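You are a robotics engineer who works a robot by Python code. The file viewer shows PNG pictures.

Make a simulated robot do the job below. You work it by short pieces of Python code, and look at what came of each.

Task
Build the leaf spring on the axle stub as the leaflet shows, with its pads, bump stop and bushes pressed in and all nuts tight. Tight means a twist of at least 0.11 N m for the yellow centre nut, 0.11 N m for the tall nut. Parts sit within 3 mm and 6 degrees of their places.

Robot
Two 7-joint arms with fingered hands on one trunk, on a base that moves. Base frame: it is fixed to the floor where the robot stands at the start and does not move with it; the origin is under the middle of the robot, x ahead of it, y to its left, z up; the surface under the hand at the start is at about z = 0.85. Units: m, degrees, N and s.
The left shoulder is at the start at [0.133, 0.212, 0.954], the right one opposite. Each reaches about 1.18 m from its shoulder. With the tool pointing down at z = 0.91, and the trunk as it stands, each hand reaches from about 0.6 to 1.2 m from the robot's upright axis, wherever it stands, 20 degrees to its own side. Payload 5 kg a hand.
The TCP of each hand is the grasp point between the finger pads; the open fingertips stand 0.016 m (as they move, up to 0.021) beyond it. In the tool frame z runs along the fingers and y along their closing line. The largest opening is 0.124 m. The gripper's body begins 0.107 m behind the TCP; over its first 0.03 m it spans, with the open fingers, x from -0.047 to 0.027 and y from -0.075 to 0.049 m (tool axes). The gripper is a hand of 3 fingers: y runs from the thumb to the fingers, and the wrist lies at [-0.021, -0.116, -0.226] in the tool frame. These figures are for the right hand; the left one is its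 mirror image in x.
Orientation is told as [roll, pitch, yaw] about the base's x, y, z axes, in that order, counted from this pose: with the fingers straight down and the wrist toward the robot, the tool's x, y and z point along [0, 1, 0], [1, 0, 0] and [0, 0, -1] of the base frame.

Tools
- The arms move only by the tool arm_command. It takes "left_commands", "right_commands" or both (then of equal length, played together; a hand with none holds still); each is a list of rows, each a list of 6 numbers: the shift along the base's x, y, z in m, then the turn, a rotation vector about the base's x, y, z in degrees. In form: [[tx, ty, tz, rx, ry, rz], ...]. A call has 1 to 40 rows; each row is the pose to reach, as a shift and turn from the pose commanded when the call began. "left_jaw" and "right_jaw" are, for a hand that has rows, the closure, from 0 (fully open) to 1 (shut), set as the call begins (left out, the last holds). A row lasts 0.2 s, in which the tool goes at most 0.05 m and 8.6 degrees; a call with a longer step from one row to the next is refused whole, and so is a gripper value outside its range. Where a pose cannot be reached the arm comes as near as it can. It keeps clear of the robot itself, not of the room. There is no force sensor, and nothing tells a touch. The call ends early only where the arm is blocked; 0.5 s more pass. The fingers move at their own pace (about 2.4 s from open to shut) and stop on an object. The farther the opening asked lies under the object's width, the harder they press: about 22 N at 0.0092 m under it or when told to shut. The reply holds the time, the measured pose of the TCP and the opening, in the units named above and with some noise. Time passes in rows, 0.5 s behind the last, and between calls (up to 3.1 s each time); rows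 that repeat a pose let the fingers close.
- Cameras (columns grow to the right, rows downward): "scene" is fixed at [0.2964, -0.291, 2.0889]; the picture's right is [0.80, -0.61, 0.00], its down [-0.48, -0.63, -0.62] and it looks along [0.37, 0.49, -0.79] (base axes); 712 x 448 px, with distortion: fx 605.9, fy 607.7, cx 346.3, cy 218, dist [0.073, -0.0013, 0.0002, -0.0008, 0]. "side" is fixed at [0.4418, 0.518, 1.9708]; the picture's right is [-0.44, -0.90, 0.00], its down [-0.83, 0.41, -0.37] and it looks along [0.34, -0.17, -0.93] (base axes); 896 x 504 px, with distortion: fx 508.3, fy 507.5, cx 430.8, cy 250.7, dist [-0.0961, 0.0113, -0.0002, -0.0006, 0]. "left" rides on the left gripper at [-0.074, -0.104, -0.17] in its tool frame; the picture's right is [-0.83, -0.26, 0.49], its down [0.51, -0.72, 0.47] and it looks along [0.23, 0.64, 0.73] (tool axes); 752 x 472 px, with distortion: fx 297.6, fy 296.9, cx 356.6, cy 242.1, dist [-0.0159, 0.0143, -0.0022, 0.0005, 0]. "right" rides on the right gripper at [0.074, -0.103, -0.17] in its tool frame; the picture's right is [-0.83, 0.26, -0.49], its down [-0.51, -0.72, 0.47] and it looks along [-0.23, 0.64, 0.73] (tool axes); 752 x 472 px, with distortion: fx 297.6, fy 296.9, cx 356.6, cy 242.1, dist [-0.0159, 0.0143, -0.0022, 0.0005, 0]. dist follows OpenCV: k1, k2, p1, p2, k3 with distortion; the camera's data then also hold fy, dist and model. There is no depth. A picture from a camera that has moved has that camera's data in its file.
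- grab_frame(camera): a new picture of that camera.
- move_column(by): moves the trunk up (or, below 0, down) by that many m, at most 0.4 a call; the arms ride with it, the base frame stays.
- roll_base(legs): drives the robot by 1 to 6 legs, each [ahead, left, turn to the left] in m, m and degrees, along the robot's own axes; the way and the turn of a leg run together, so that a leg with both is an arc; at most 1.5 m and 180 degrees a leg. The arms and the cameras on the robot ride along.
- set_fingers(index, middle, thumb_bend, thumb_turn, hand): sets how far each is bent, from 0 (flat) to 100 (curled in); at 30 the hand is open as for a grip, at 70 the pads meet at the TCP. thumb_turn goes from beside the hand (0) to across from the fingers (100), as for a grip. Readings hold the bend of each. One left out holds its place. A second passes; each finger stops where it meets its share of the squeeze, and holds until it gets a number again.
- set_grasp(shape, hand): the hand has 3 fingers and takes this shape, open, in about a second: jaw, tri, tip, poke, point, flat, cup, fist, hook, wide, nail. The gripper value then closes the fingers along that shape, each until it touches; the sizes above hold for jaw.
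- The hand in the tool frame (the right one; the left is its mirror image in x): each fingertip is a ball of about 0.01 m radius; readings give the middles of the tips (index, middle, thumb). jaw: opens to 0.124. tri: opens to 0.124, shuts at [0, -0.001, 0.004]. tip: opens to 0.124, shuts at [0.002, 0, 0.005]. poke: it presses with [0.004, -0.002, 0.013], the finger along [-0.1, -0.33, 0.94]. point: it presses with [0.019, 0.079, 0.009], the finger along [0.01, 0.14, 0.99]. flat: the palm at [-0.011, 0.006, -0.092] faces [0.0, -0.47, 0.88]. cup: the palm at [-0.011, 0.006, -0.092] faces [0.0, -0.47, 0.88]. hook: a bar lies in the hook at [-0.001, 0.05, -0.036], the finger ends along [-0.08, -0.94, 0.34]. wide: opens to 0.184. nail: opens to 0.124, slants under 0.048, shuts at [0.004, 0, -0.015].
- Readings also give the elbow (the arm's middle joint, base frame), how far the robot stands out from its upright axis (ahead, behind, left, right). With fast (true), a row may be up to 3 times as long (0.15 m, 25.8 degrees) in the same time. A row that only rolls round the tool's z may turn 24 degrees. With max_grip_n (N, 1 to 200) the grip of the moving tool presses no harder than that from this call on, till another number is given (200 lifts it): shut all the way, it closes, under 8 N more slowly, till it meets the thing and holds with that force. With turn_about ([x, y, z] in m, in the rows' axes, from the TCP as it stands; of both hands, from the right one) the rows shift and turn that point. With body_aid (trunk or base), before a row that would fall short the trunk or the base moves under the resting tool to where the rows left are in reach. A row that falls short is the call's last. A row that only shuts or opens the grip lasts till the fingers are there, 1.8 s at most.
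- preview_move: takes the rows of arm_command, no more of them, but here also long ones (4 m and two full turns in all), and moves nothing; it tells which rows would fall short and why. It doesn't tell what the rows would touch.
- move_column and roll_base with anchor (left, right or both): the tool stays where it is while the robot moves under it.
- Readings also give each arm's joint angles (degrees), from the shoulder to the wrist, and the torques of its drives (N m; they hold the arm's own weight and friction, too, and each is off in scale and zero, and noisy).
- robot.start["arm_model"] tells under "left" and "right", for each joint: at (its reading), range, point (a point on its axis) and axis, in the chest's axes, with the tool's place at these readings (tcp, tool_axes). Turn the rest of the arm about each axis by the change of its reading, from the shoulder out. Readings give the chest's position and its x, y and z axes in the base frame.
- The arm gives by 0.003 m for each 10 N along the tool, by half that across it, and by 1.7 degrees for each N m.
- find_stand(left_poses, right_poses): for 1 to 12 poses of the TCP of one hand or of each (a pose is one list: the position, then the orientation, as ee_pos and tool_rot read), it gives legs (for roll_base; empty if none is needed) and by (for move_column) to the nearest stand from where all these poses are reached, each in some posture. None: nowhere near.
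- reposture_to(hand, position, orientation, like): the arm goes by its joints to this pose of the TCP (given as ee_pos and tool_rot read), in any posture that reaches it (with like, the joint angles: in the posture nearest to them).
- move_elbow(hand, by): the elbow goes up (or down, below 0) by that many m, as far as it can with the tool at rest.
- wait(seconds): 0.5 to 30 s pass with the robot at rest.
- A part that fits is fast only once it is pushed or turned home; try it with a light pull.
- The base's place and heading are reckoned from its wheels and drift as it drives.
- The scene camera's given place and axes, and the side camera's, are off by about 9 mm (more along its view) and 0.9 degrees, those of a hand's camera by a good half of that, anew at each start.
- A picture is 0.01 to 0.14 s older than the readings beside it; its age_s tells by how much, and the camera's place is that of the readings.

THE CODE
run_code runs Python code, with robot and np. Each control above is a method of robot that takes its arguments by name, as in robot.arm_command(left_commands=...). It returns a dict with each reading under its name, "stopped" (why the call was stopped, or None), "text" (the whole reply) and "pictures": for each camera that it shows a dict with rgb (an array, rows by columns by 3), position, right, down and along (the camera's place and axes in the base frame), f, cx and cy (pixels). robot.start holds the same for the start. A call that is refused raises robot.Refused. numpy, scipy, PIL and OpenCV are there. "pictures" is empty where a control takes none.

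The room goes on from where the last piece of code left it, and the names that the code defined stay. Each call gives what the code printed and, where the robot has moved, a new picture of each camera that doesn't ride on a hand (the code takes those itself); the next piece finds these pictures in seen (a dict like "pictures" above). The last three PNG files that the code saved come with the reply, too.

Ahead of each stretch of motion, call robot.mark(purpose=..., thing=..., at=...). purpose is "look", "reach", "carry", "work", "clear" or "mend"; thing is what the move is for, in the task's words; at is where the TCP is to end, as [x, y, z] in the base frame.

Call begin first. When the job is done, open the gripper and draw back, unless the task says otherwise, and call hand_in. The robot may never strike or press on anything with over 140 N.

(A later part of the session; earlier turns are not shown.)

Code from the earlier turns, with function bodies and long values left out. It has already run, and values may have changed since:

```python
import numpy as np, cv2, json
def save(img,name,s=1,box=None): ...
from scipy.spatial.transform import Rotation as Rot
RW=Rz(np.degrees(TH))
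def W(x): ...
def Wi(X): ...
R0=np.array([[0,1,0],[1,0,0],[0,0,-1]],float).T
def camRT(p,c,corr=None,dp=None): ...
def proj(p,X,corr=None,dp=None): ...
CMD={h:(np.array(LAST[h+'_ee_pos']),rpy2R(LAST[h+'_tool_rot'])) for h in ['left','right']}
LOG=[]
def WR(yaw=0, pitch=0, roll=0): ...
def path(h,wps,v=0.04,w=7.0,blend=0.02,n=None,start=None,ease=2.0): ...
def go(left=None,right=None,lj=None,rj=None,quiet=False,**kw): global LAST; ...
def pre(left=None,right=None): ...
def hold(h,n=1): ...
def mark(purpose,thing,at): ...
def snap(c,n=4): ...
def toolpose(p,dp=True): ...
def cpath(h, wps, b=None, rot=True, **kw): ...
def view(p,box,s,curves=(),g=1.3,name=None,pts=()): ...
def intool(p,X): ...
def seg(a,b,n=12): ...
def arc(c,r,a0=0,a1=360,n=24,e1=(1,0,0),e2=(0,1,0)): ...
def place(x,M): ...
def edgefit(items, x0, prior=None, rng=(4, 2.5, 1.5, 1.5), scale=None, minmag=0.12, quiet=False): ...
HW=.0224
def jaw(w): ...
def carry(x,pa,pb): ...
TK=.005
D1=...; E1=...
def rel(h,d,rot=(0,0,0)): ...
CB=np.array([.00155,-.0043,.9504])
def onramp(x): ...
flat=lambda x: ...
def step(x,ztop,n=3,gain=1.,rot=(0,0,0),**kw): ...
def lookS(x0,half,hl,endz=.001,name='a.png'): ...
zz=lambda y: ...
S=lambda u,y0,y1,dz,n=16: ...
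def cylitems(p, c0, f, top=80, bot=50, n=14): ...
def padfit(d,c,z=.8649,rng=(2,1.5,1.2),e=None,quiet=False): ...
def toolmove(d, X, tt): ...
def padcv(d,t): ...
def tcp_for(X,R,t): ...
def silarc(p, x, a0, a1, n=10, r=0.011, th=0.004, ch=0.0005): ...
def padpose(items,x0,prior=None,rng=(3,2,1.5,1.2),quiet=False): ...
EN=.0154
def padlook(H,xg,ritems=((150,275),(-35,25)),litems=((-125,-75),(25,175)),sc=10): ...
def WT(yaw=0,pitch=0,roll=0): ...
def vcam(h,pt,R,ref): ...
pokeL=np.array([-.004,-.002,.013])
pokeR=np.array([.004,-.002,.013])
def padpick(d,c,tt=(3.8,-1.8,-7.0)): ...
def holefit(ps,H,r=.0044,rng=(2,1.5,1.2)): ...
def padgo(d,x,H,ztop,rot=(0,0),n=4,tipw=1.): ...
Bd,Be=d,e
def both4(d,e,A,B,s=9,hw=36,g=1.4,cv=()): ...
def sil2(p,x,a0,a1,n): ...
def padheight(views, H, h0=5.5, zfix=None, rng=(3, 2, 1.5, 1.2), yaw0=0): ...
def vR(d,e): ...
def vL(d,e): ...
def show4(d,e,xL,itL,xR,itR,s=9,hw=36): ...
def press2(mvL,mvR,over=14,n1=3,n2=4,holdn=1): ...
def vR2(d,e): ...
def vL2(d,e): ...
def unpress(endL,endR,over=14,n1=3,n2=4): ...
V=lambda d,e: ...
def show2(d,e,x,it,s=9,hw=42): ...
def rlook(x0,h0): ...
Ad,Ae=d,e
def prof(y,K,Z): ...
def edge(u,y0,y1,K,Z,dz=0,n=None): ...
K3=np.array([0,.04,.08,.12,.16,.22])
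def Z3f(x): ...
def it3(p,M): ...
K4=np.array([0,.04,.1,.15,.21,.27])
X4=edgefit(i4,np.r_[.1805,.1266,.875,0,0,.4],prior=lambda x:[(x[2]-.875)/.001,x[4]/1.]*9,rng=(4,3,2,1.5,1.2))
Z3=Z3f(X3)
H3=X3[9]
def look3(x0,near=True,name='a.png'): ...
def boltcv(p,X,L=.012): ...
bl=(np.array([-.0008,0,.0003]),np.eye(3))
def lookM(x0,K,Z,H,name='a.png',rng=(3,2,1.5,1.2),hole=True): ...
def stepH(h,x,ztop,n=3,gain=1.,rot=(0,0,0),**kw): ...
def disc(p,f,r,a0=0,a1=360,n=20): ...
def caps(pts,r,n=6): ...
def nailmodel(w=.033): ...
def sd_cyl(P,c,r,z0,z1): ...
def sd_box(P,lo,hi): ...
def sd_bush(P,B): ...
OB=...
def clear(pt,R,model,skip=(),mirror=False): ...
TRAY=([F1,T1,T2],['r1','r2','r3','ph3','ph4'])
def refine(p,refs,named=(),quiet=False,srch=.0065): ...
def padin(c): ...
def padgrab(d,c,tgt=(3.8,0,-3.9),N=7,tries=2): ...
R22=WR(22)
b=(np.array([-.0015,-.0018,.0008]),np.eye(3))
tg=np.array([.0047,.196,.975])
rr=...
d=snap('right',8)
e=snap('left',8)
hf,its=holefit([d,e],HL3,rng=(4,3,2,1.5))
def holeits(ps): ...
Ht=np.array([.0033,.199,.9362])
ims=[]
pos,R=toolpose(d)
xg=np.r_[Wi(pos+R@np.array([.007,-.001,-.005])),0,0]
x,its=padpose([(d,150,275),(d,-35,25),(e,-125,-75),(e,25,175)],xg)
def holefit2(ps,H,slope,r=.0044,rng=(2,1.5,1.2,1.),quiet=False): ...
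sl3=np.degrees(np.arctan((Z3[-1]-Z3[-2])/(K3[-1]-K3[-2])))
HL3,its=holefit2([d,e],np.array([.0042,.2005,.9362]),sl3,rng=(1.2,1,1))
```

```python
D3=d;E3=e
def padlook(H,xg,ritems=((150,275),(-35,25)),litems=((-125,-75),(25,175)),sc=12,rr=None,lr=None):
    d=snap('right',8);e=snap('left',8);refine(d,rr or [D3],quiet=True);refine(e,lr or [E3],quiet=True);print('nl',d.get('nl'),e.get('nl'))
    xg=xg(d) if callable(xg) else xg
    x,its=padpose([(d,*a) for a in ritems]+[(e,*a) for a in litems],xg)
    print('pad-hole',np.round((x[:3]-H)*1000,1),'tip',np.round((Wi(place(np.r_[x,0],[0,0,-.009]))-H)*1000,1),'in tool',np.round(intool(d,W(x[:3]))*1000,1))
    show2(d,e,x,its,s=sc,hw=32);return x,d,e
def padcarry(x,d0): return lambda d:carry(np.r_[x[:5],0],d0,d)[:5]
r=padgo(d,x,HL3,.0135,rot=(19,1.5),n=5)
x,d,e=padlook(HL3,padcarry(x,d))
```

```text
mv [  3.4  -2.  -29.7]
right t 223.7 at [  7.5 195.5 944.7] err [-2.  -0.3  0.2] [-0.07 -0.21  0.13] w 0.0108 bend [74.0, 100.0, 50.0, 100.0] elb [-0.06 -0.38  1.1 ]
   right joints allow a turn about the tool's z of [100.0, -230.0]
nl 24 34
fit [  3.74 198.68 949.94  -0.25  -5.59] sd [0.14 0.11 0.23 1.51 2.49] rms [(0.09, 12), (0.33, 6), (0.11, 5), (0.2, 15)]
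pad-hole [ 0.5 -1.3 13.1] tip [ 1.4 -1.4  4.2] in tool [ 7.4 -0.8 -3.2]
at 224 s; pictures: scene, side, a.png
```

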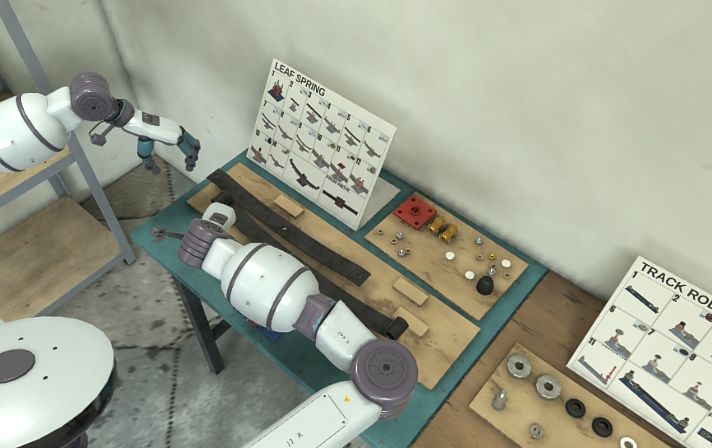

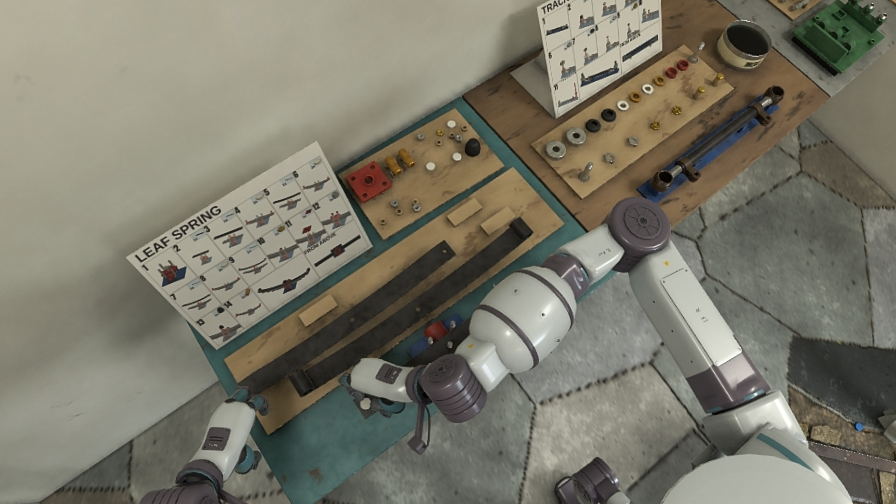

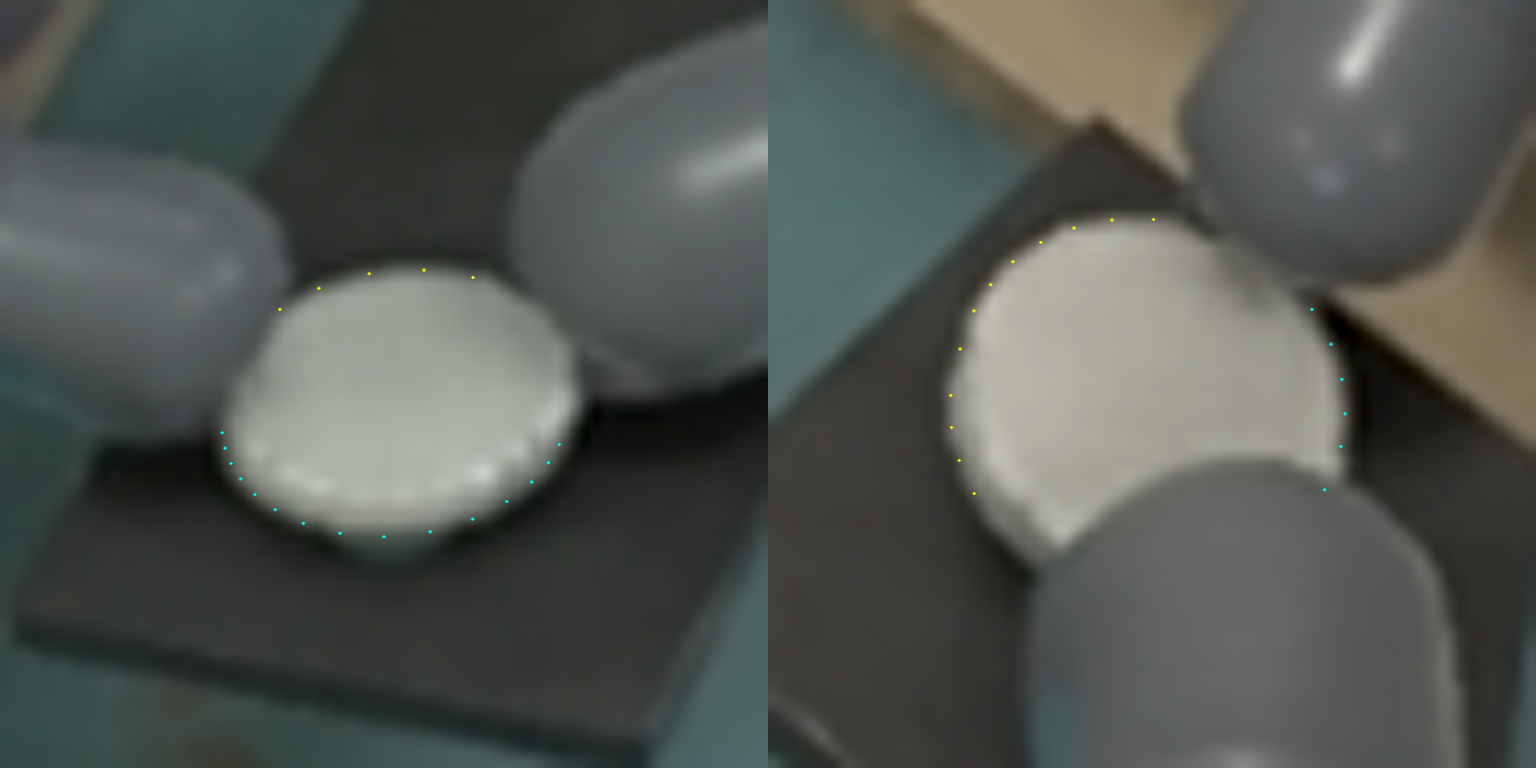

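```python
a1=path('right',[rel('right',[-.8,1.4,-2.5])],n=1,ease=.5)
a2=path('right',[rel('right',[-.8,1.4,-8.6])],n=3,ease=.5,start=a1[-1])
r=go(right=a1+a2)
x0=x.copy();x0[2]=HL3[2]+.0055
x,d,e=padlook(HL3,np.r_[HL3[:2],x0[2],0,0]);print(r['right_joint_torques'] if 'right_joint_torques' in r else [k for k in r])
```

```text
right t 224.7 at [  9.1 195.5 937.1] err [ 0.3 -1.7  1.2] [-0.07 -0.21  0.03] w 0.0107 bend [74.0, 100.0, 50.0, 100.0] elb [-0.05 -0.38  1.1 ]
   right joints allow a turn about the tool's z of [100.0, -230.0]
nl 21 35
fit [  3.43 200.44 944.16   0.24  -3.12] sd [0.14 0.1  0.21 1.29 2.59] rms [(0.11, 12), (0.1, 6), (0.02, 5), (0.12, 15)]
pad-hole [0.2 0.4 7.3] tip [ 0.7  0.5 -1.6] in tool [ 7.5 -0.9 -3.6]
['stopped', 'text', 'clock', 'left_ee_pos', 'left_tool_rot', 'left_gripper_width', 'left_shape', 'left_bend', 'left_fingertips', 'left_joint angles', 'left_joint torques', 'left_elbow', 'right_ee_pos', 'right_tool_rot', 'right_gripper_width', 'right_shape', 'right_bend', 'right_fingertips', 'right_joint angles', 'right_joint torques', 'right_elbow', "right joints allow a turn about the tool's z of", 'trunk travel left (down, up)', 'robot x, y, heading', 'stands out', 'chest position', 'chest axes', 'pictures']
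at 225 s; pictures: scene, side, a.png
```

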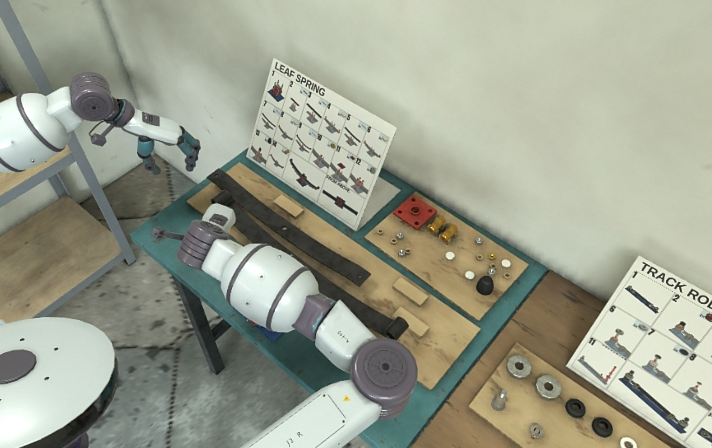

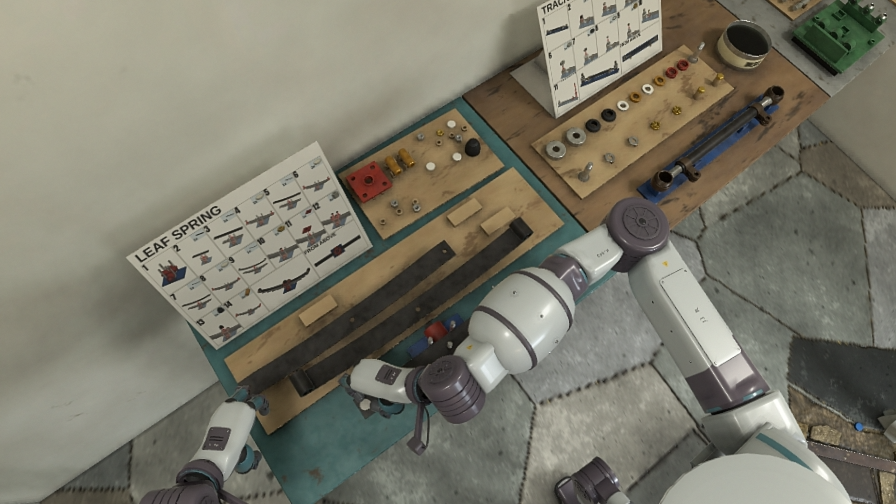

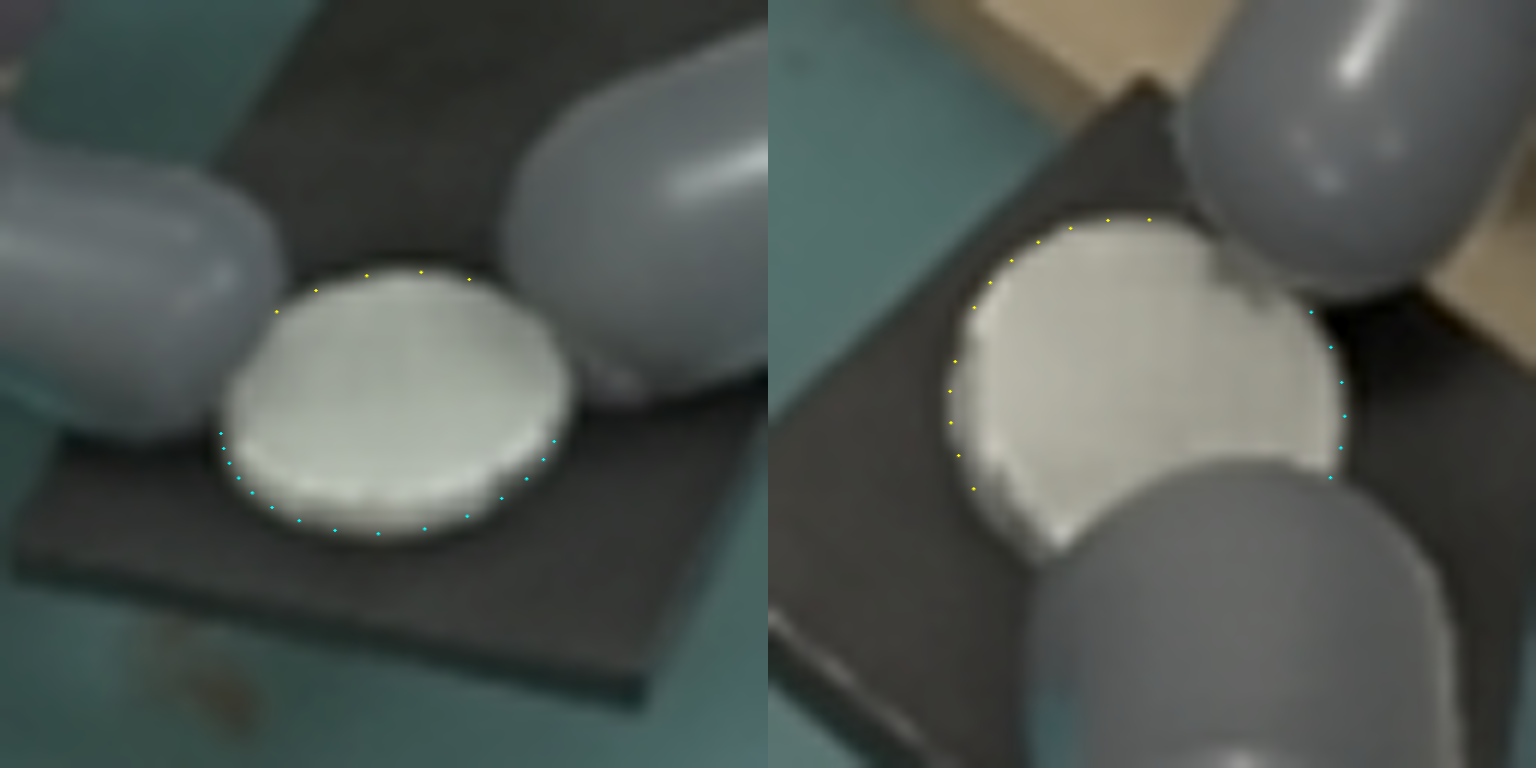

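```python
def lends(d,e,H,h0):
    V=[(e,[seg([-HW+.002,EN,-TK],[HW-.002,EN,-TK],14),seg([-HW,EN-.002,-TK],[-HW,-.005,-TK],10),seg([HW,EN-.002,0],[HW,.004,0],6)],[(30,170)]),
       (d,[seg([-HW+.002,EN,0],[HW-.002,EN,0],14),seg([-HW,EN-.002,-TK],[-HW,-.003,-TK],10),seg([HW,EN-.001,0],[HW,.008,0],5)],[(150,275)])]
    x,it=padheight(V,H,h0=h0,rng=(2.5,2,1.5,1.2));show2(d,e,x,it,s=8,hw=46);return x
xl=lends(d,e,HL3,7)
print([(l[1]['clock'],l[1]['right_joint torques']) for l in LOG[-3:]])
```

```text
fit [  3.38 200.68 937.01  -0.32   7.42] sd [0.07 0.06 0.14 0.26 0.21] rms [(0.05, 14), (0.22, 10), (0.06, 6), (0.15, 14), (0.12, 14), (0.01, 10), (0.4, 5), (0.14, 12)]
[(222.1, [35.41, 4.92, 21.34, -7.17, -1.11, 0.07, -0.46]), (223.7, [35.05, 2.49, 21.65, -5.08, -1.08, 0.41, -0.43]), (224.7, [34.05, 2.4, 20.01, -3.96, -1.1, 0.14, -0.41])]
at 225 s; pictures: a.png
```

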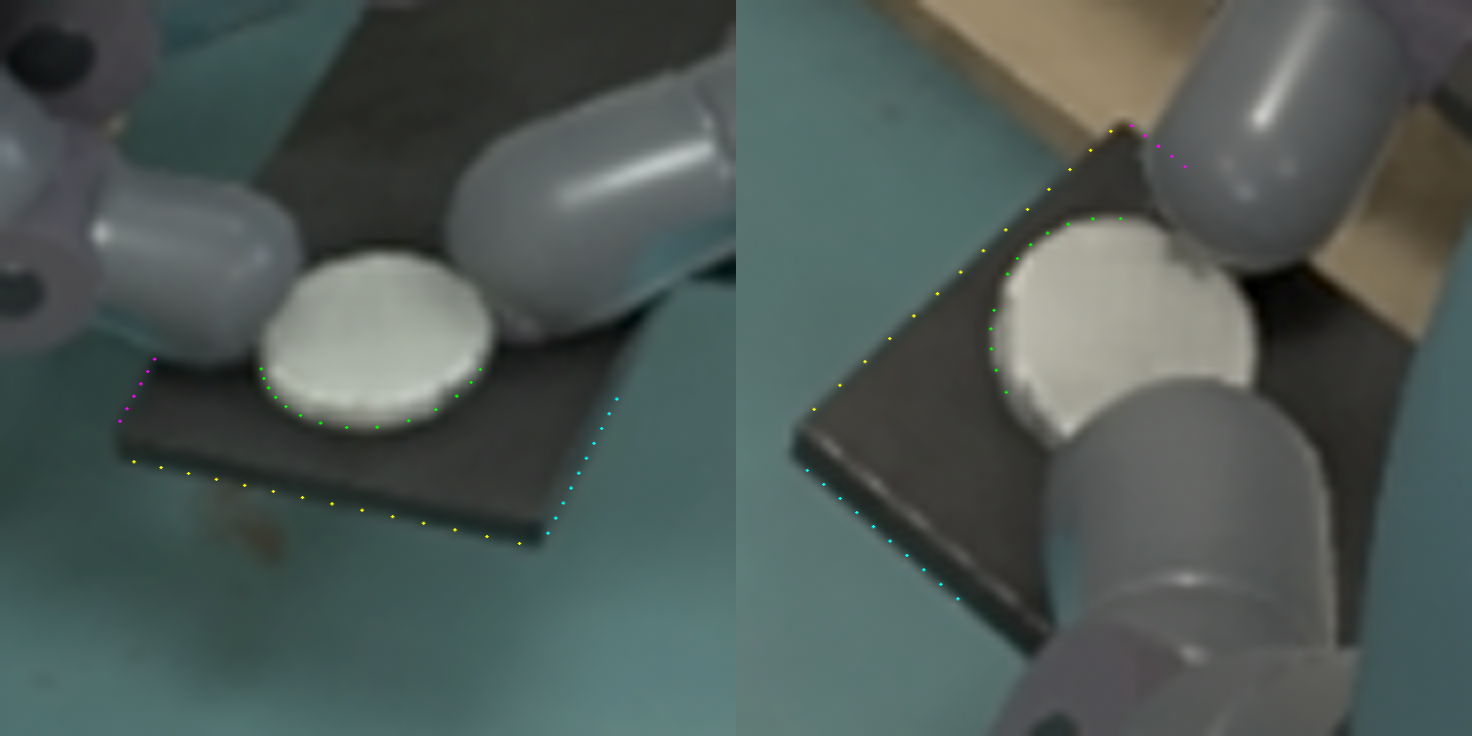

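```python
r=go(right=path('right',[rel('right',[0,0,-2.5])],n=1,ease=.5))
d=snap('right',8);e=snap('left',8);refine(d,[D3],quiet=True);refine(e,[E3],quiet=True)
xl=lends(d,e,HL3,6);print(r['right_joint torques'],intool(d,W(xl[:3]+[0,0,xl[4]/1000]))*1000)
```

```text
right t 225.4 at [  8.2 195.5 936.1] err [-0.6 -1.7  2.7] [-0.2  -0.15  0.02] w 0.0114 bend [74.0, 100.0, 50.0, 100.0] elb [-0.06 -0.38  1.09]
   right joints allow a turn about the tool's z of [100.0, -230.0]
fit [  4.05 200.86 935.86  -0.52   7.42] sd [0.08 0.05 0.13 0.25 0.21] rms [(0.04, 14), (0.34, 6), (0.15, 6), (0.19, 14), (0.08, 14), (0.09, 10), (0.4, 5), (0.17, 12)]
[33.26, 0.99, 19.44, -3.83, -0.93, 0.1, -0.48] [ 7.7631 -0.8281 -3.811 ]
at 225 s; pictures: scene, side, a.png
```

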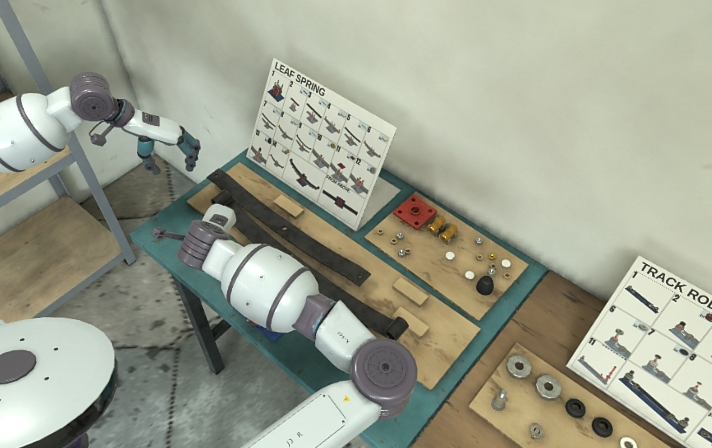

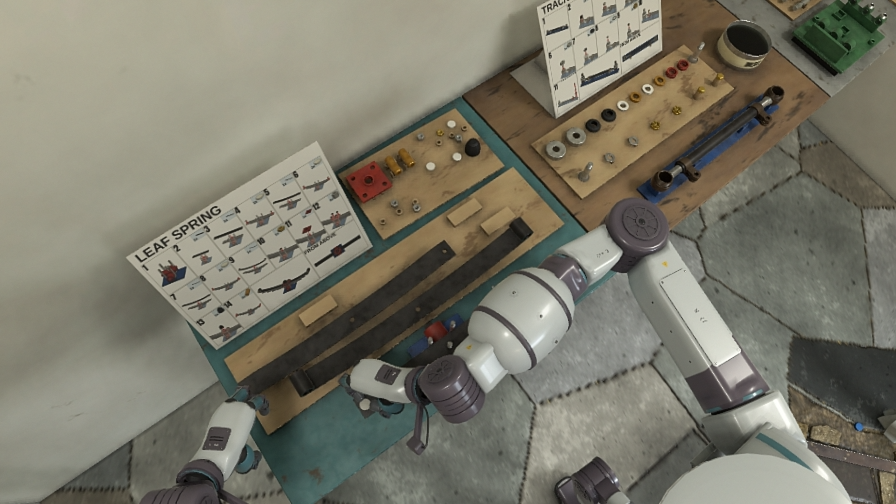

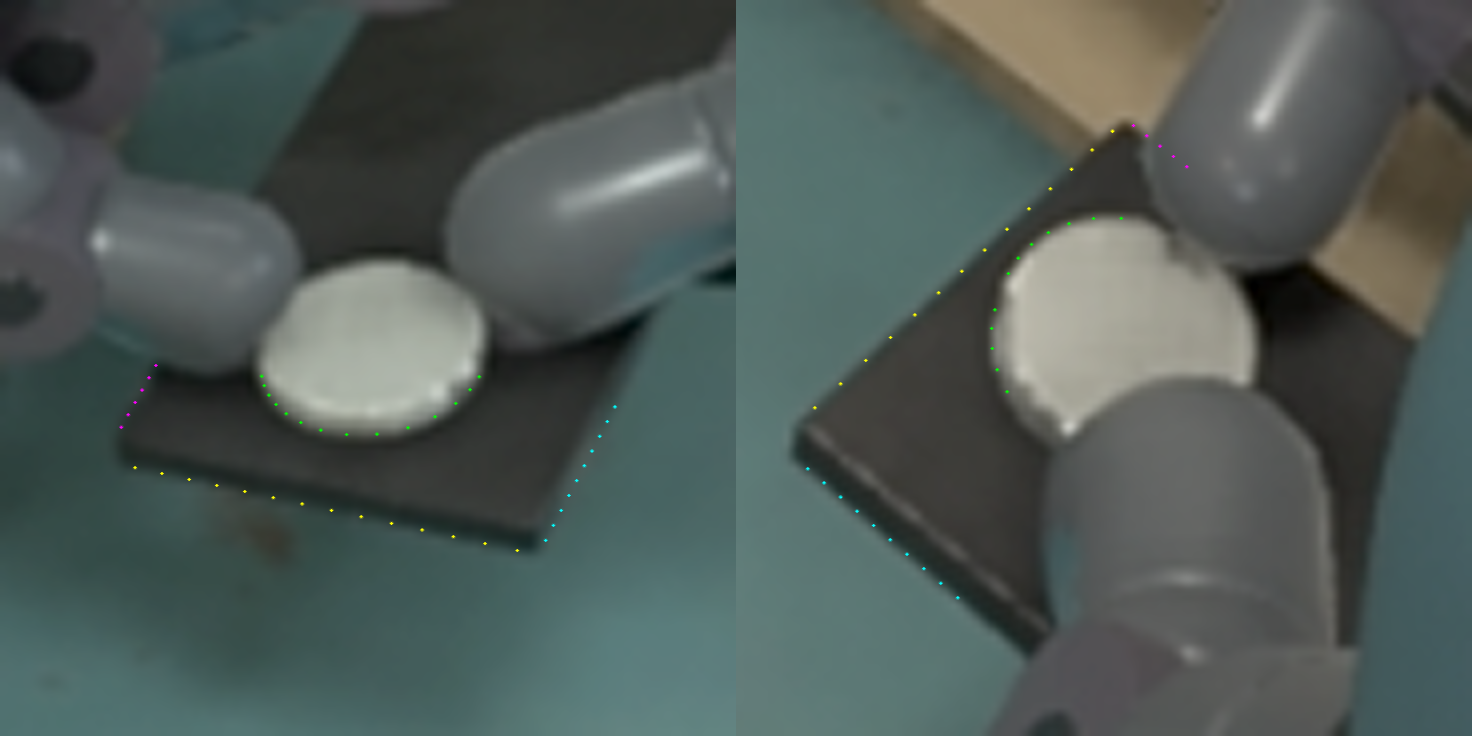

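```python
pad2=np.array([.3986,-.2445,.8649])
for yw in(-30,-20,-10,0,10):
    R=WR(yw);print(yw,clear(tcp_for(pad2,R,[.0035,0,-.0039]),R,nailmodel(),skip=('pad2','pad1','pad3','pad4')))
print(list(OB))
Rg=WR(-10);tg=tcp_for(pad2,Rg,[.0035,0,-.0039])+[0,0,.014]
mark('clear','pad in the left hole of the third leaf',Wi(CMD['right'][0])+[0,0,.03])
a1=path('right',[rel('right',[0,0,3])],n=1,ease=.5)
a2=path('right',[rel('right',[0,-2,32])],n=3,ease=1,start=a1[-1])
r=go(right=a1+a1[-1:]*2+a2,rj=jaw(.036))
d=snap('right',8);e=snap('left',8);refine(d,[D3],quiet=True);refine(e,[E3],quiet=True)
xl=lends(d,e,HL3,7)
```

```text
-30 ('n3', np.float64(18.0))
-20 ('n3', np.float64(17.1))
-10 ('cr2', np.float64(17.6))
0 ('cr2', np.float64(11.6))
10 ('cr2', np.float64(3.4))
['bush1', 'bush2', 'cr1', 'cr2', 'plate', 'n1', 'n2', 'n3', 'n4', 'ny', 'stop', 'pad2', 'pad5', 'pad6', 'pad1']
right t 227.1 at [  8.1 193.7 965.3] err [-0.6 -1.5 -0.1] [-0.16 -0.24  0.12] w 0.0374 bend [70.0, 93.0, 50.0, 100.0] elb [-0.06 -0.38  1.11]
   right joints allow a turn about the tool's z of [100.0, -230.0]
fit [  4.06 200.73 937.25  -0.56   6.23] sd [0.08 0.06 0.15 0.28 0.29] rms [(0.1, 14), (0.15, 10), (0.1, 6), (0.25, 14), (0.11, 14), (0.1, 10), (0.11, 5), (0.2, 12)]
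at 227 s; pictures: scene, side, a.png
```

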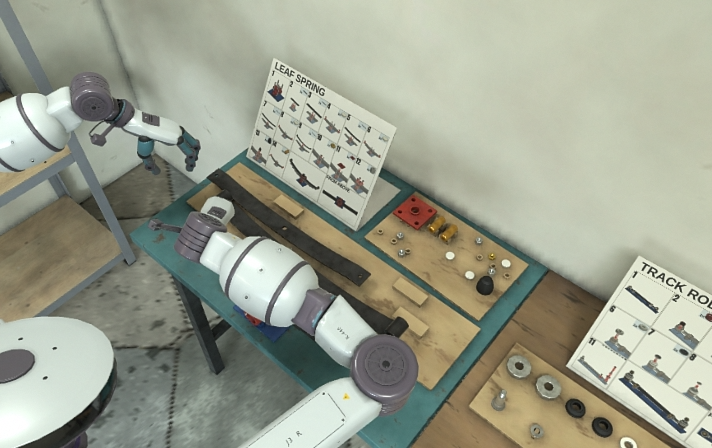

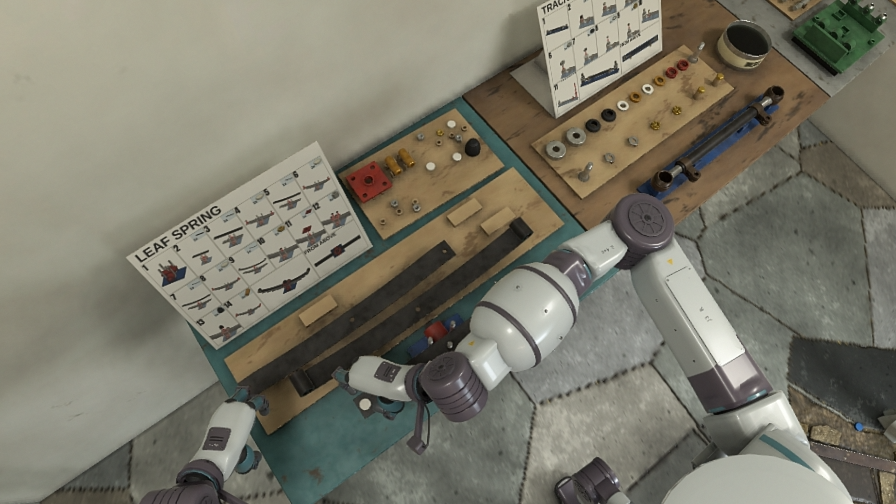

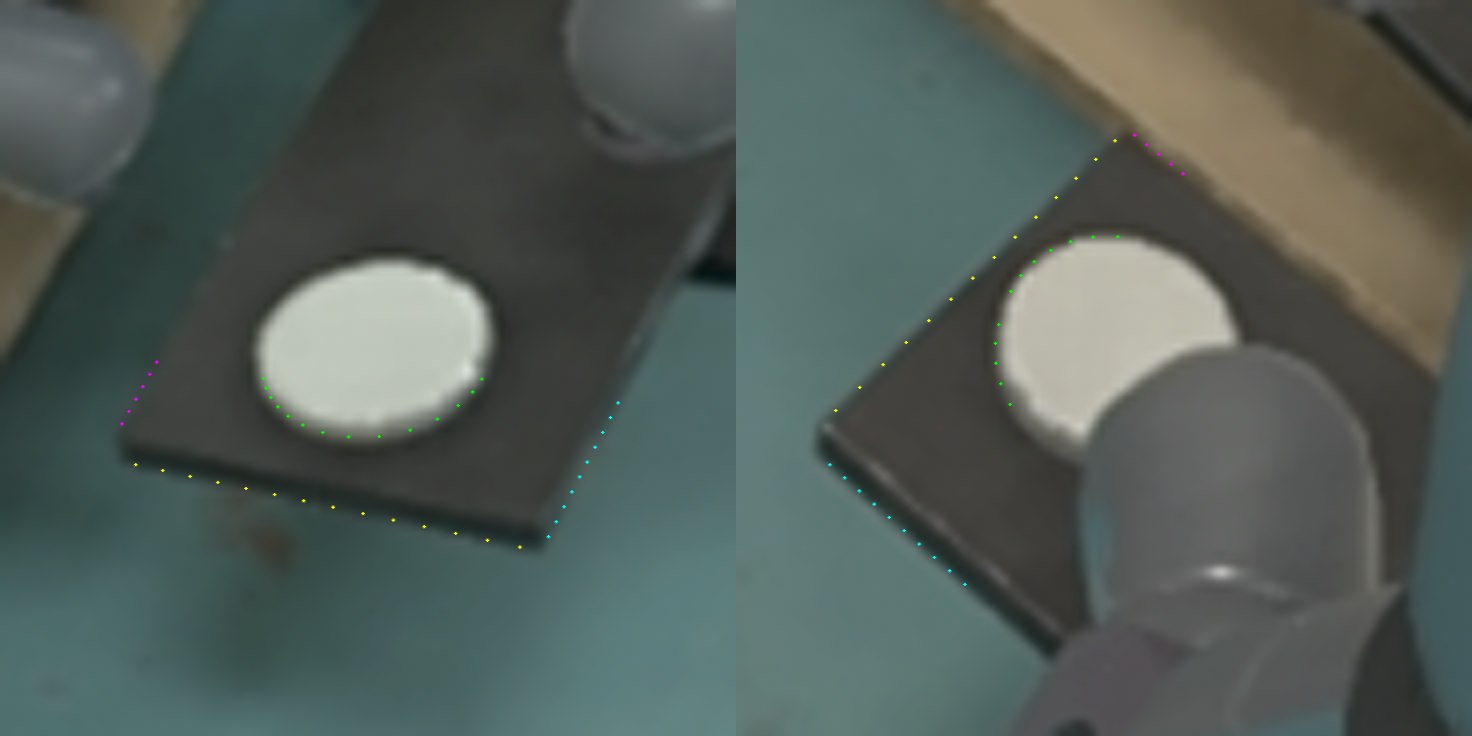

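```python
xp,its=padpose([(d,150,340),(e,0,350)],np.r_[xl[:2],xl[2]+.0062,0,0]);print(xp[:3]-xl[:3])
show2(d,e,xp,its,s=12,hw=28)
PL3=xp.copy();XL3=xl.copy()
Rg=WR(-12);tg=tcp_for(pad2,Rg,[.0035,0,-.0039])+[0,0,.016]
mark('reach','second pad for the third leaf',tg-[0,0,.016])
rr=cpath('right',[([.02,.18,1.0],WR(20,0,12)),([.2,-.06,1.005],WR(5)),(tg+[-.02,.008,.06],Rg),(tg,Rg)],b=b,v=.042,blend=.04)
print(len(rr));pre(right=rr)
```

```text
fit [  4.43 200.58 943.46  -1.     1.73] sd [0.12 0.14 0.18 1.49 1.58] rms [(0.12, 19), (0.13, 35)]
[ 0.0004 -0.0001  0.0062]
18
['every row is in reach']
at 227 s; pictures: scene, side, a.png
```

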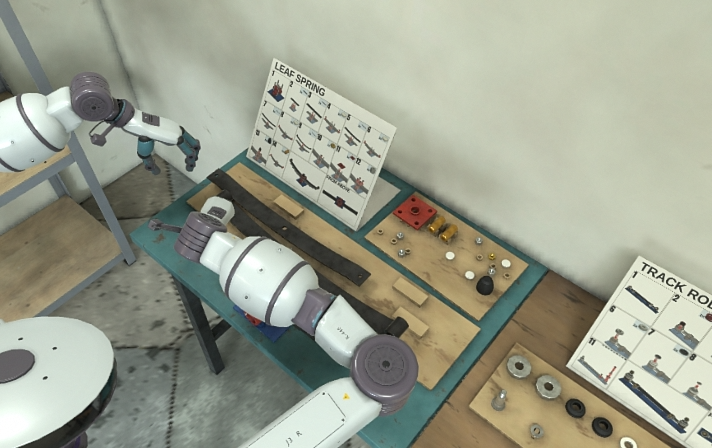

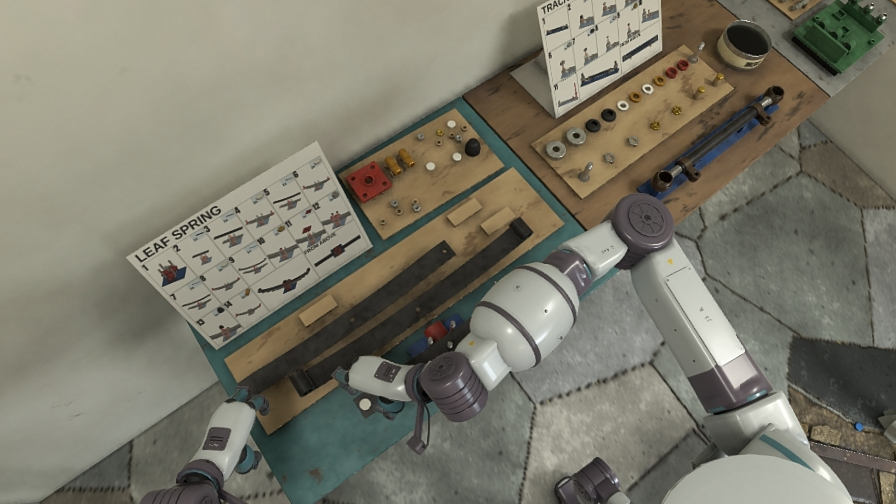

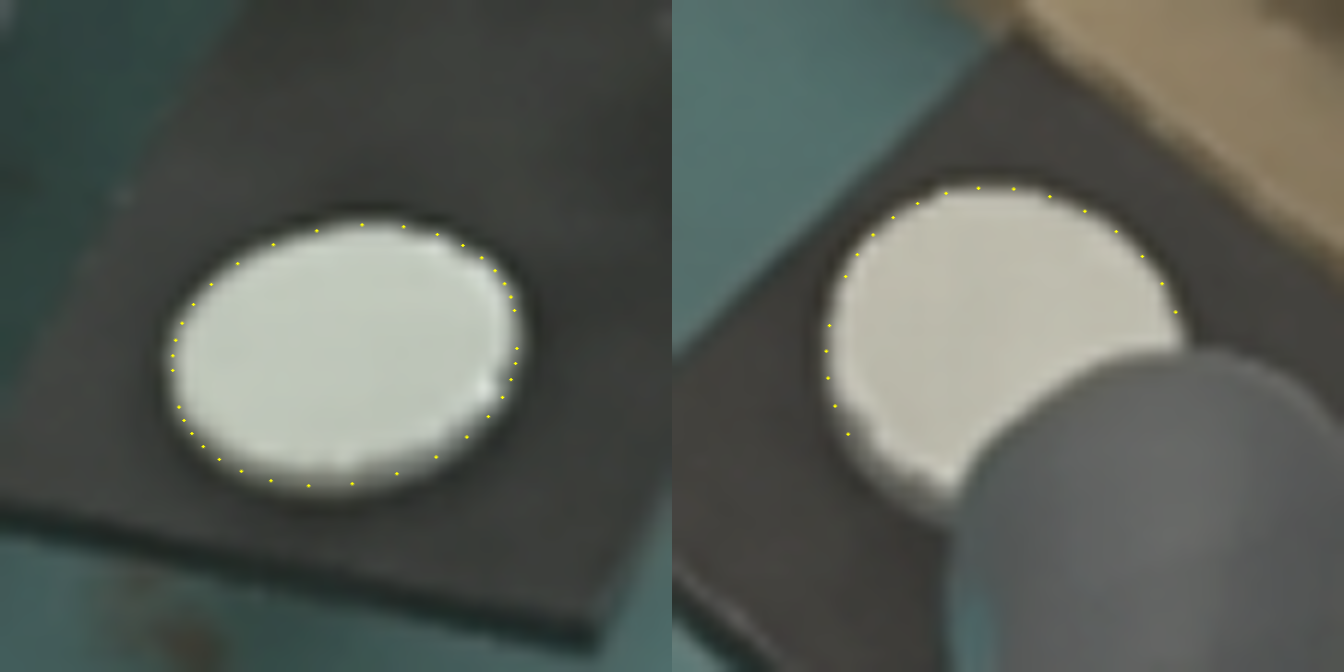

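```python
print(pokeL,pokeR)
HR3=np.array([-.001,-.2095,.936])
for yw,pt_ in[(-35,-19),(-45,-19),(-55,-19),(-65,-19),(-55,-25),(-65,-30)]:
    R=WT(yw,pt_);tp=tcp_for(PL3[:3]+[0,0,.03],R,pokeL);p=vcam('left',tp,R,e)
    print(yw,pt_,'tcp',np.round(tp*1000),'cam',np.round(Wi(p['position'])*1000),'R hole',np.round(proj(p,W(HR3))),'L pad',np.round(proj(p,W(PL3[:3]))),'bolt',np.round(proj(p,W(CB))))
for l in LOG:
    if l[1].get('left_shape')=='poke':
        print(l[1]['clock'],np.round(Wi(l[0]['left'][0])*1000,1),np.round(np.degrees(Rot.from_matrix(RW.T@l[0]['left'][1]@R0.T).as_euler('xyz'))),l[1]['left_joint torques'][:4],l[1]['left_gripper_width'],l[1]['right_shape'],np.round(Wi(l[0]['right'][0])*1000,1),l[1]['right_joint torques'][:4])
```

```text
[-0.004 -0.002  0.013] [ 0.004 -0.002  0.013]
-35 -19 tcp [  5. 205. 986.] cam [-164.  233. 1113.] R hole [595.  61.] L pad [381. 331.] bolt [506. 160.]
-45 -19 tcp [  6. 205. 986.] cam [-155.  261. 1113.] R hole [531.  82.] L pad [381. 331.] bolt [473. 164.]
-55 -19 tcp [  6. 205. 986.] cam [-142.  288. 1113.] R hole [480. 101.] L pad [381. 331.] bolt [443. 171.]
-65 -19 tcp [  7. 204. 986.] cam [-125.  312. 1113.] R hole [438. 120.] L pad [381. 331.] bolt [416. 180.]
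-55 -25 tcp [  6. 206. 986.] cam [-150.  300. 1096.] R hole [489. 121.] L pad [382. 334.] bolt [450. 184.]
-65 -30 tcp [  6. 207. 986.] cam [-135.  334. 1081.] R hole [456. 156.] L pad [382. 336.] bolt [430. 204.]
141.1 [  1.2 154.1 956.4] [ -0. -19. -35.] [21.27, 5.09, 14.1, -2.63] 0.0 nail [ 358.6 -233.5  891.6] [44.35, 3.13, 21.08, -2.82]
142.4 [  1.2 154.1 956.4] [ -0. -19. -35.] [21.18, 3.25, 13.86, -2.02] 0.0 nail [ 360.5 -233.8  854.5] [44.6, 3.52, 21.1, -3.72]
143.1 [  1.2 154.1 956.4] [ -0. -19. -35.] [20.93, 3.7, 14.09, -2.07] 0.0 nail [ 357.8 -231.6  857.2] [43.75, 3.14, 21.2, -2.99]
144.8 [  1.2 154.1 956.4] [ -0. -19. -35.] [21.28, 3.43, 14.23, -2.94] 0.0 nail [ 357.8 -231.6  857.2] [42.49, 3.78, 20.64, -3.23]
146.2 [  1.2 154.1 956.4] [ -0. -19. -35.] [21.12, 3.47, 13.47, -2.31] 0.0 nail [ 357.8 -231.6  889.2] [43.0, 2.93, 20.9, -3.01]
148.9 [  1.2 154.1 956.4] [ -0. -19. -35.] [21.45, 3.52, 14.12, -2.3] 0.0 nail [   8.3 -159.3  956.6] [28.39, 1.12, 18.92, -7.14]
150.2 [  1.2 154.1 956.4] [ -0. -19. -35.] [21.3, 3.42, 14.12, -2.47] 0.0 nail [   7.  -157.9  927.4] [27.73, 3.09, 19.33, -5.31]
151.3 [  1.2 154.1 956.4] [ -0. -19. -35.] [21.25, 2.98, 14.17, -2.36] 0.0 nail [   6.8 -157.7  918.9] [26.77, 2.98, 18.05, -4.89]
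153.2 [  1.2 154.1 956.4] [ -0. -19. -35.] [20.97, 3.19, 13.42, -2.65] 0.0 nail [   6.8 -157.7  918.9] [27.73, 2.54, 18.77, -5.27]
154.6 [  1.2 154.1 956.4] [ -0. -19. -35.] [21.5, 2.86, 13.61, -2.54] 0.0 nail [   3.8 -160.6  963.8] [24.31, 3.1, 17.05, -6.06]
158.3 [  0.6 159.2 926.6] [ -0. -19. -35.] [7.31, 3.98, 0.7, -1.78] 0.0 poke [   0.7 -163.9  926.4] [10.32, 4.52, 3.5, -4.44]
160.2 [  1.2 154.1 956.4] [ -0. -19. -35.] [21.04, 4.68, 13.67, -2.08] 0.0 poke [   6.6 -160.3  960.1] [28.36, 1.44, 18.98, -7.39]
163.1 [  1.2 154.1 956.4] [ -0. -19. -35.] [21.18, 3.98, 13.86, -2.84] 0.0 nail [   6.9 -160.3  932.3] [28.27, 2.25, 18.48, -6.26]
164.0 [  1.2 154.1 956.4] [ -0. -19. -35.] [21.5, 3.99, 14.2, -2.24] 0.0 nail [   8.6 -158.3  919.8] [28.28, 2.12, 19.37, -5.7]
164.8 [  1.2 154.1 956.4] [ -0. -19. -35.] [21.13, 4.01, 14.16, -2.24] 0.0 nail [   8.6 -159.1  918.6] [26.36, 1.76, 17.39, -5.42]
165.5 [  1.2 154.1 956.4] [ -0. -19. -35.] [21.7, 4.17, 14.41, -2.32] 0.0 nail [   8.6 -159.1  918.6] [26.76, 2.2, 17.63, -4.99]
167.4 [  1.2 154.1 956.4] [ -0. -19. -35.] [20.51, 3.88, 14.35, -2.66] 0.0 nail [   8.6 -159.1  924.1] [27.83, 2.84, 18.6, -6.19]
168.2 [  1.2 154.1 956.4] [ -0. -19. -35.] [21.09, 3.76, 13.89, -2.59] 0.0 nail [   8.6 -159.1  928.1] [27.77, 2.13, 18.54, -6.19]
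169.2 [  1.2 154.1 956.4] [ -0. -19. -35.] [21.38, 4.18, 13.94, -2.41] 0.0 nail [   8.2 -159.7  920.3] [25.66, 1.69, 16.22, -5.22]
170.9 [ -1.4 159.2 931.9] [ -0. -19. -35.] [12.32, 3.95, 4.98, -0.56] 0.0 nail [   8.2 -159.7  912.8] [19.4, 2.77, 10.56, -4.26]
172.6 [  1.2 154.1 956.4] [ -0. -19. -35.] [21.12, 2.28, 13.99, -2.76] 0.0 nail [   8.2 -159.7  924.8] [29.32, 2.47, 19.97, -5.6]
173.2 [  1.2 154.1 956.4] [ -0. -19. -35.] [20.89, 2.34, 13.51, -2.74] 0.0 nail [   5.9 -159.1  920.8] [26.11, 0.2, 18.13, -5.68]
174.9 [  1.2 154.1 956.4] [ -0. -19. -35.] [20.95, 2.63, 13.91, -2.67] 0.0 nail [   5.9 -159.1  920.8] [26.97, 3.07, 18.72, -5.58]
176.2 [  1.2 154.1 956.4] [ -0. -19. -35.] [21.49, 2.81, 14.06, -2.24] 0.0 nail [   5.9 -159.1  965.8] [27.99, 1.45, 18.96, -7.09]
at 227 s; pictures: none, as the robot has not moved
```

```python
RpL=WT(-45,-19);hovL=tcp_for(PL3[:3]+[0,0,.022],RpL,pokeL)
mark('reach','second pad for the third leaf',tg-[0,0,.016])
LAST=robot.set_grasp(shape='poke',hand='left')
ll=cpath('left',[(hovL+[.005,.03,.02],RpL),(hovL,RpL)],b=bl,v=.025,blend=.03)
ll=hold('left',len(rr)-len(ll))+ll if len(ll)<len(rr) else ll
print(len(ll),len(rr));pre(left=ll,right=rr)
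r=go(left=ll,right=rr,rj=jaw(.033))
d,c,t,cv=padin(pad2);print(d['nl'])
cc=proj(d,W(c));view(d,(cc[0]-60,cc[1]-50,cc[0]+60,cc[1]+50),8,cv,name='a.png')
```

```text
18 18
['every row is in reach']
left t 232.8 at [  4.6 203.8 978.6] err [-1.8 -1.2  0.5] [0.21 0.21 0.04] w 0.0 bend [70.0, 93.0, 100.0, 100.0] elb [-0.45  0.62  1.11]
right t 232.8 at [ 396.5 -247.5  875.6] err [-2.8 -1.4 -0.6] [ 0.06 -0.22  0.14] w 0.0327 bend [70.0, 93.0, 50.0, 100.0] elb [-0.09 -0.49  1.1 ]
   left joints allow a turn about the tool's z of [190.0, -150.0]
   right joints allow a turn about the tool's z of [80.0, -90.0]
right refined n 4 / 4 dp [ 1.4 -0.3 -0.9] [-0.   -0.01 -0.02] med res 0.67
pad [ 398.5 -244.2  864.9] in tool [ 3.7 -0.4 10.8]
4
at 233 s; pictures: scene, side, a.png
```

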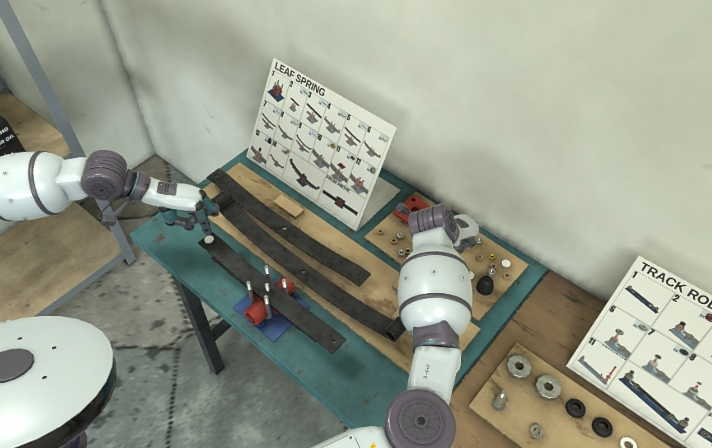

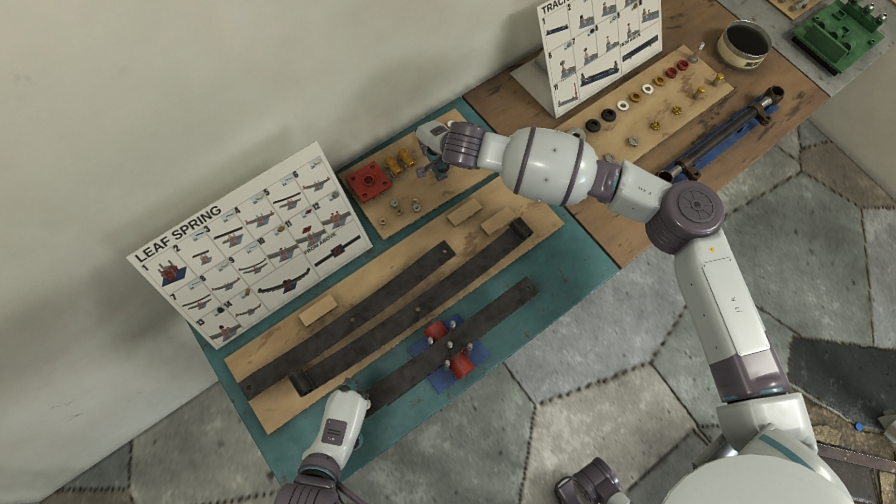

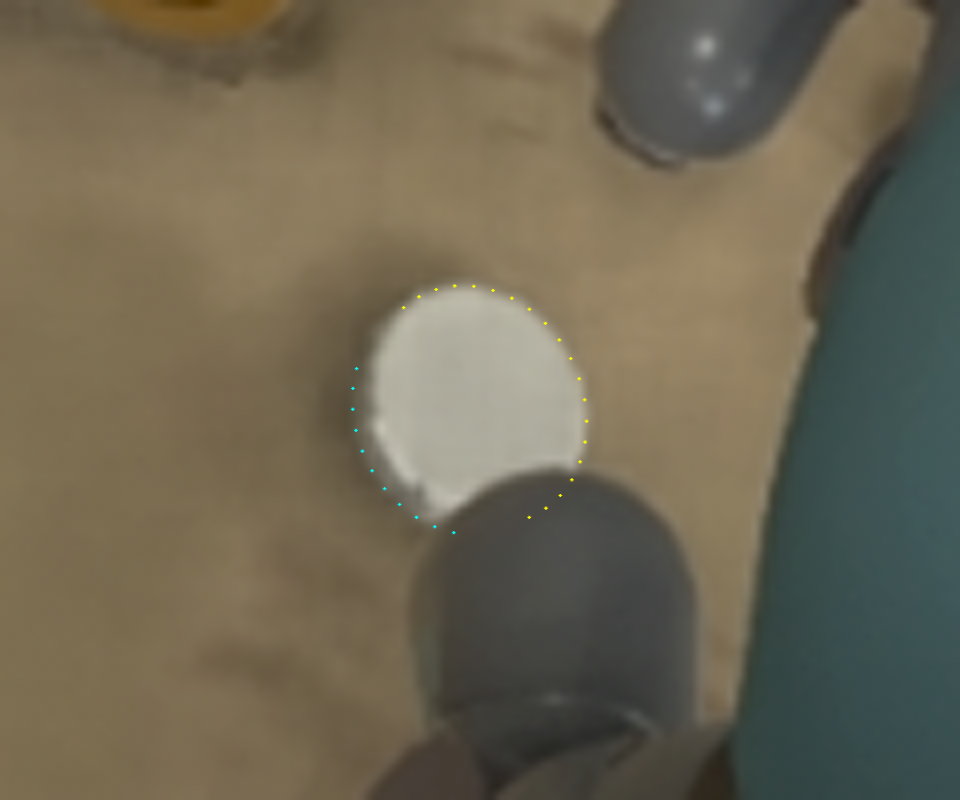

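```python
T3=d;TRAY0=TRAY
def padgrab(d,c,tgt=(3.4,0,-3.9),N=7,tries=2,refs=None):
    for k in range(tries):
        mv=toolmove(d,c,tgt);print('mv',np.round(mv,1))
        r=go(right=path('right',[rel('right',mv)],n=2 if np.linalg.norm(mv)>5 else 1,ease=.5),quiet=True)
        d=snap('right',6);refine(d,refs or TRAY[0],TRAY[1]);c,cv=padfit(d,c,rng=(3,2,1.5,1.2),quiet=True);t=intool(d,W(c))*1000;print('pad',np.round(c*1000,1),'in tool',np.round(t,1))
        if d.get('nl',0)<4: return None,d,c
        if abs(t[0]-tgt[0])<1.0 and abs(t[1]-tgt[1])<2.5 and -5.4<t[2]<-2.9: break
    else: return None,d,c
    r=go(right=hold('right',1),rj=1.0,max_grip_n=N);print(r['right_fingertips'])
    return t,snap('right',6),c
t,d,c=padgrab(d,c,refs=[T3]+TRAY[0])
cc=proj(d,W(c));view(d,(cc[0]-50,cc[1]-45,cc[0]+50,cc[1]+45),9,padcv(d,t/1000) if t is not None else [],name='a.png')
```

```text
mv [ -0.2   0.4 -14.7]
right refined n 14 / 15 dp [ 1.1 -0.6 -2.7] [ 0.06  0.03 -0.08] med res 0.24
pad [ 398.6 -244.3  864.9] in tool [ 2.8 -1.5 -2.8]
mv [-1.6 -0.3 -1.1]
right refined n 13 / 15 dp [ 1.3 -0.5 -1.1] [ 0.01 -0.    0.02] med res 0.3
pad [ 398.5 -244.2  864.9] in tool [ 4.3  0.6 -4.5]
right t 236.0 at [ 396.1 -248.5  861. ] err [-1.5 -2.4  0.6] [ 0.15 -0.24  0.14] w 0.0103 bend [74.0, 97.0, 50.0, 100.0] elb [-0.1  -0.48  1.1 ]
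   right joints allow a turn about the tool's z of [80.0, -90.0]
[[0.006, 0.0135, -0.0142], [-0.0133, -0.0048, -0.0633], [0.003, -0.0196, -0.0162]]
at 236 s; pictures: scene, side, a.png
```

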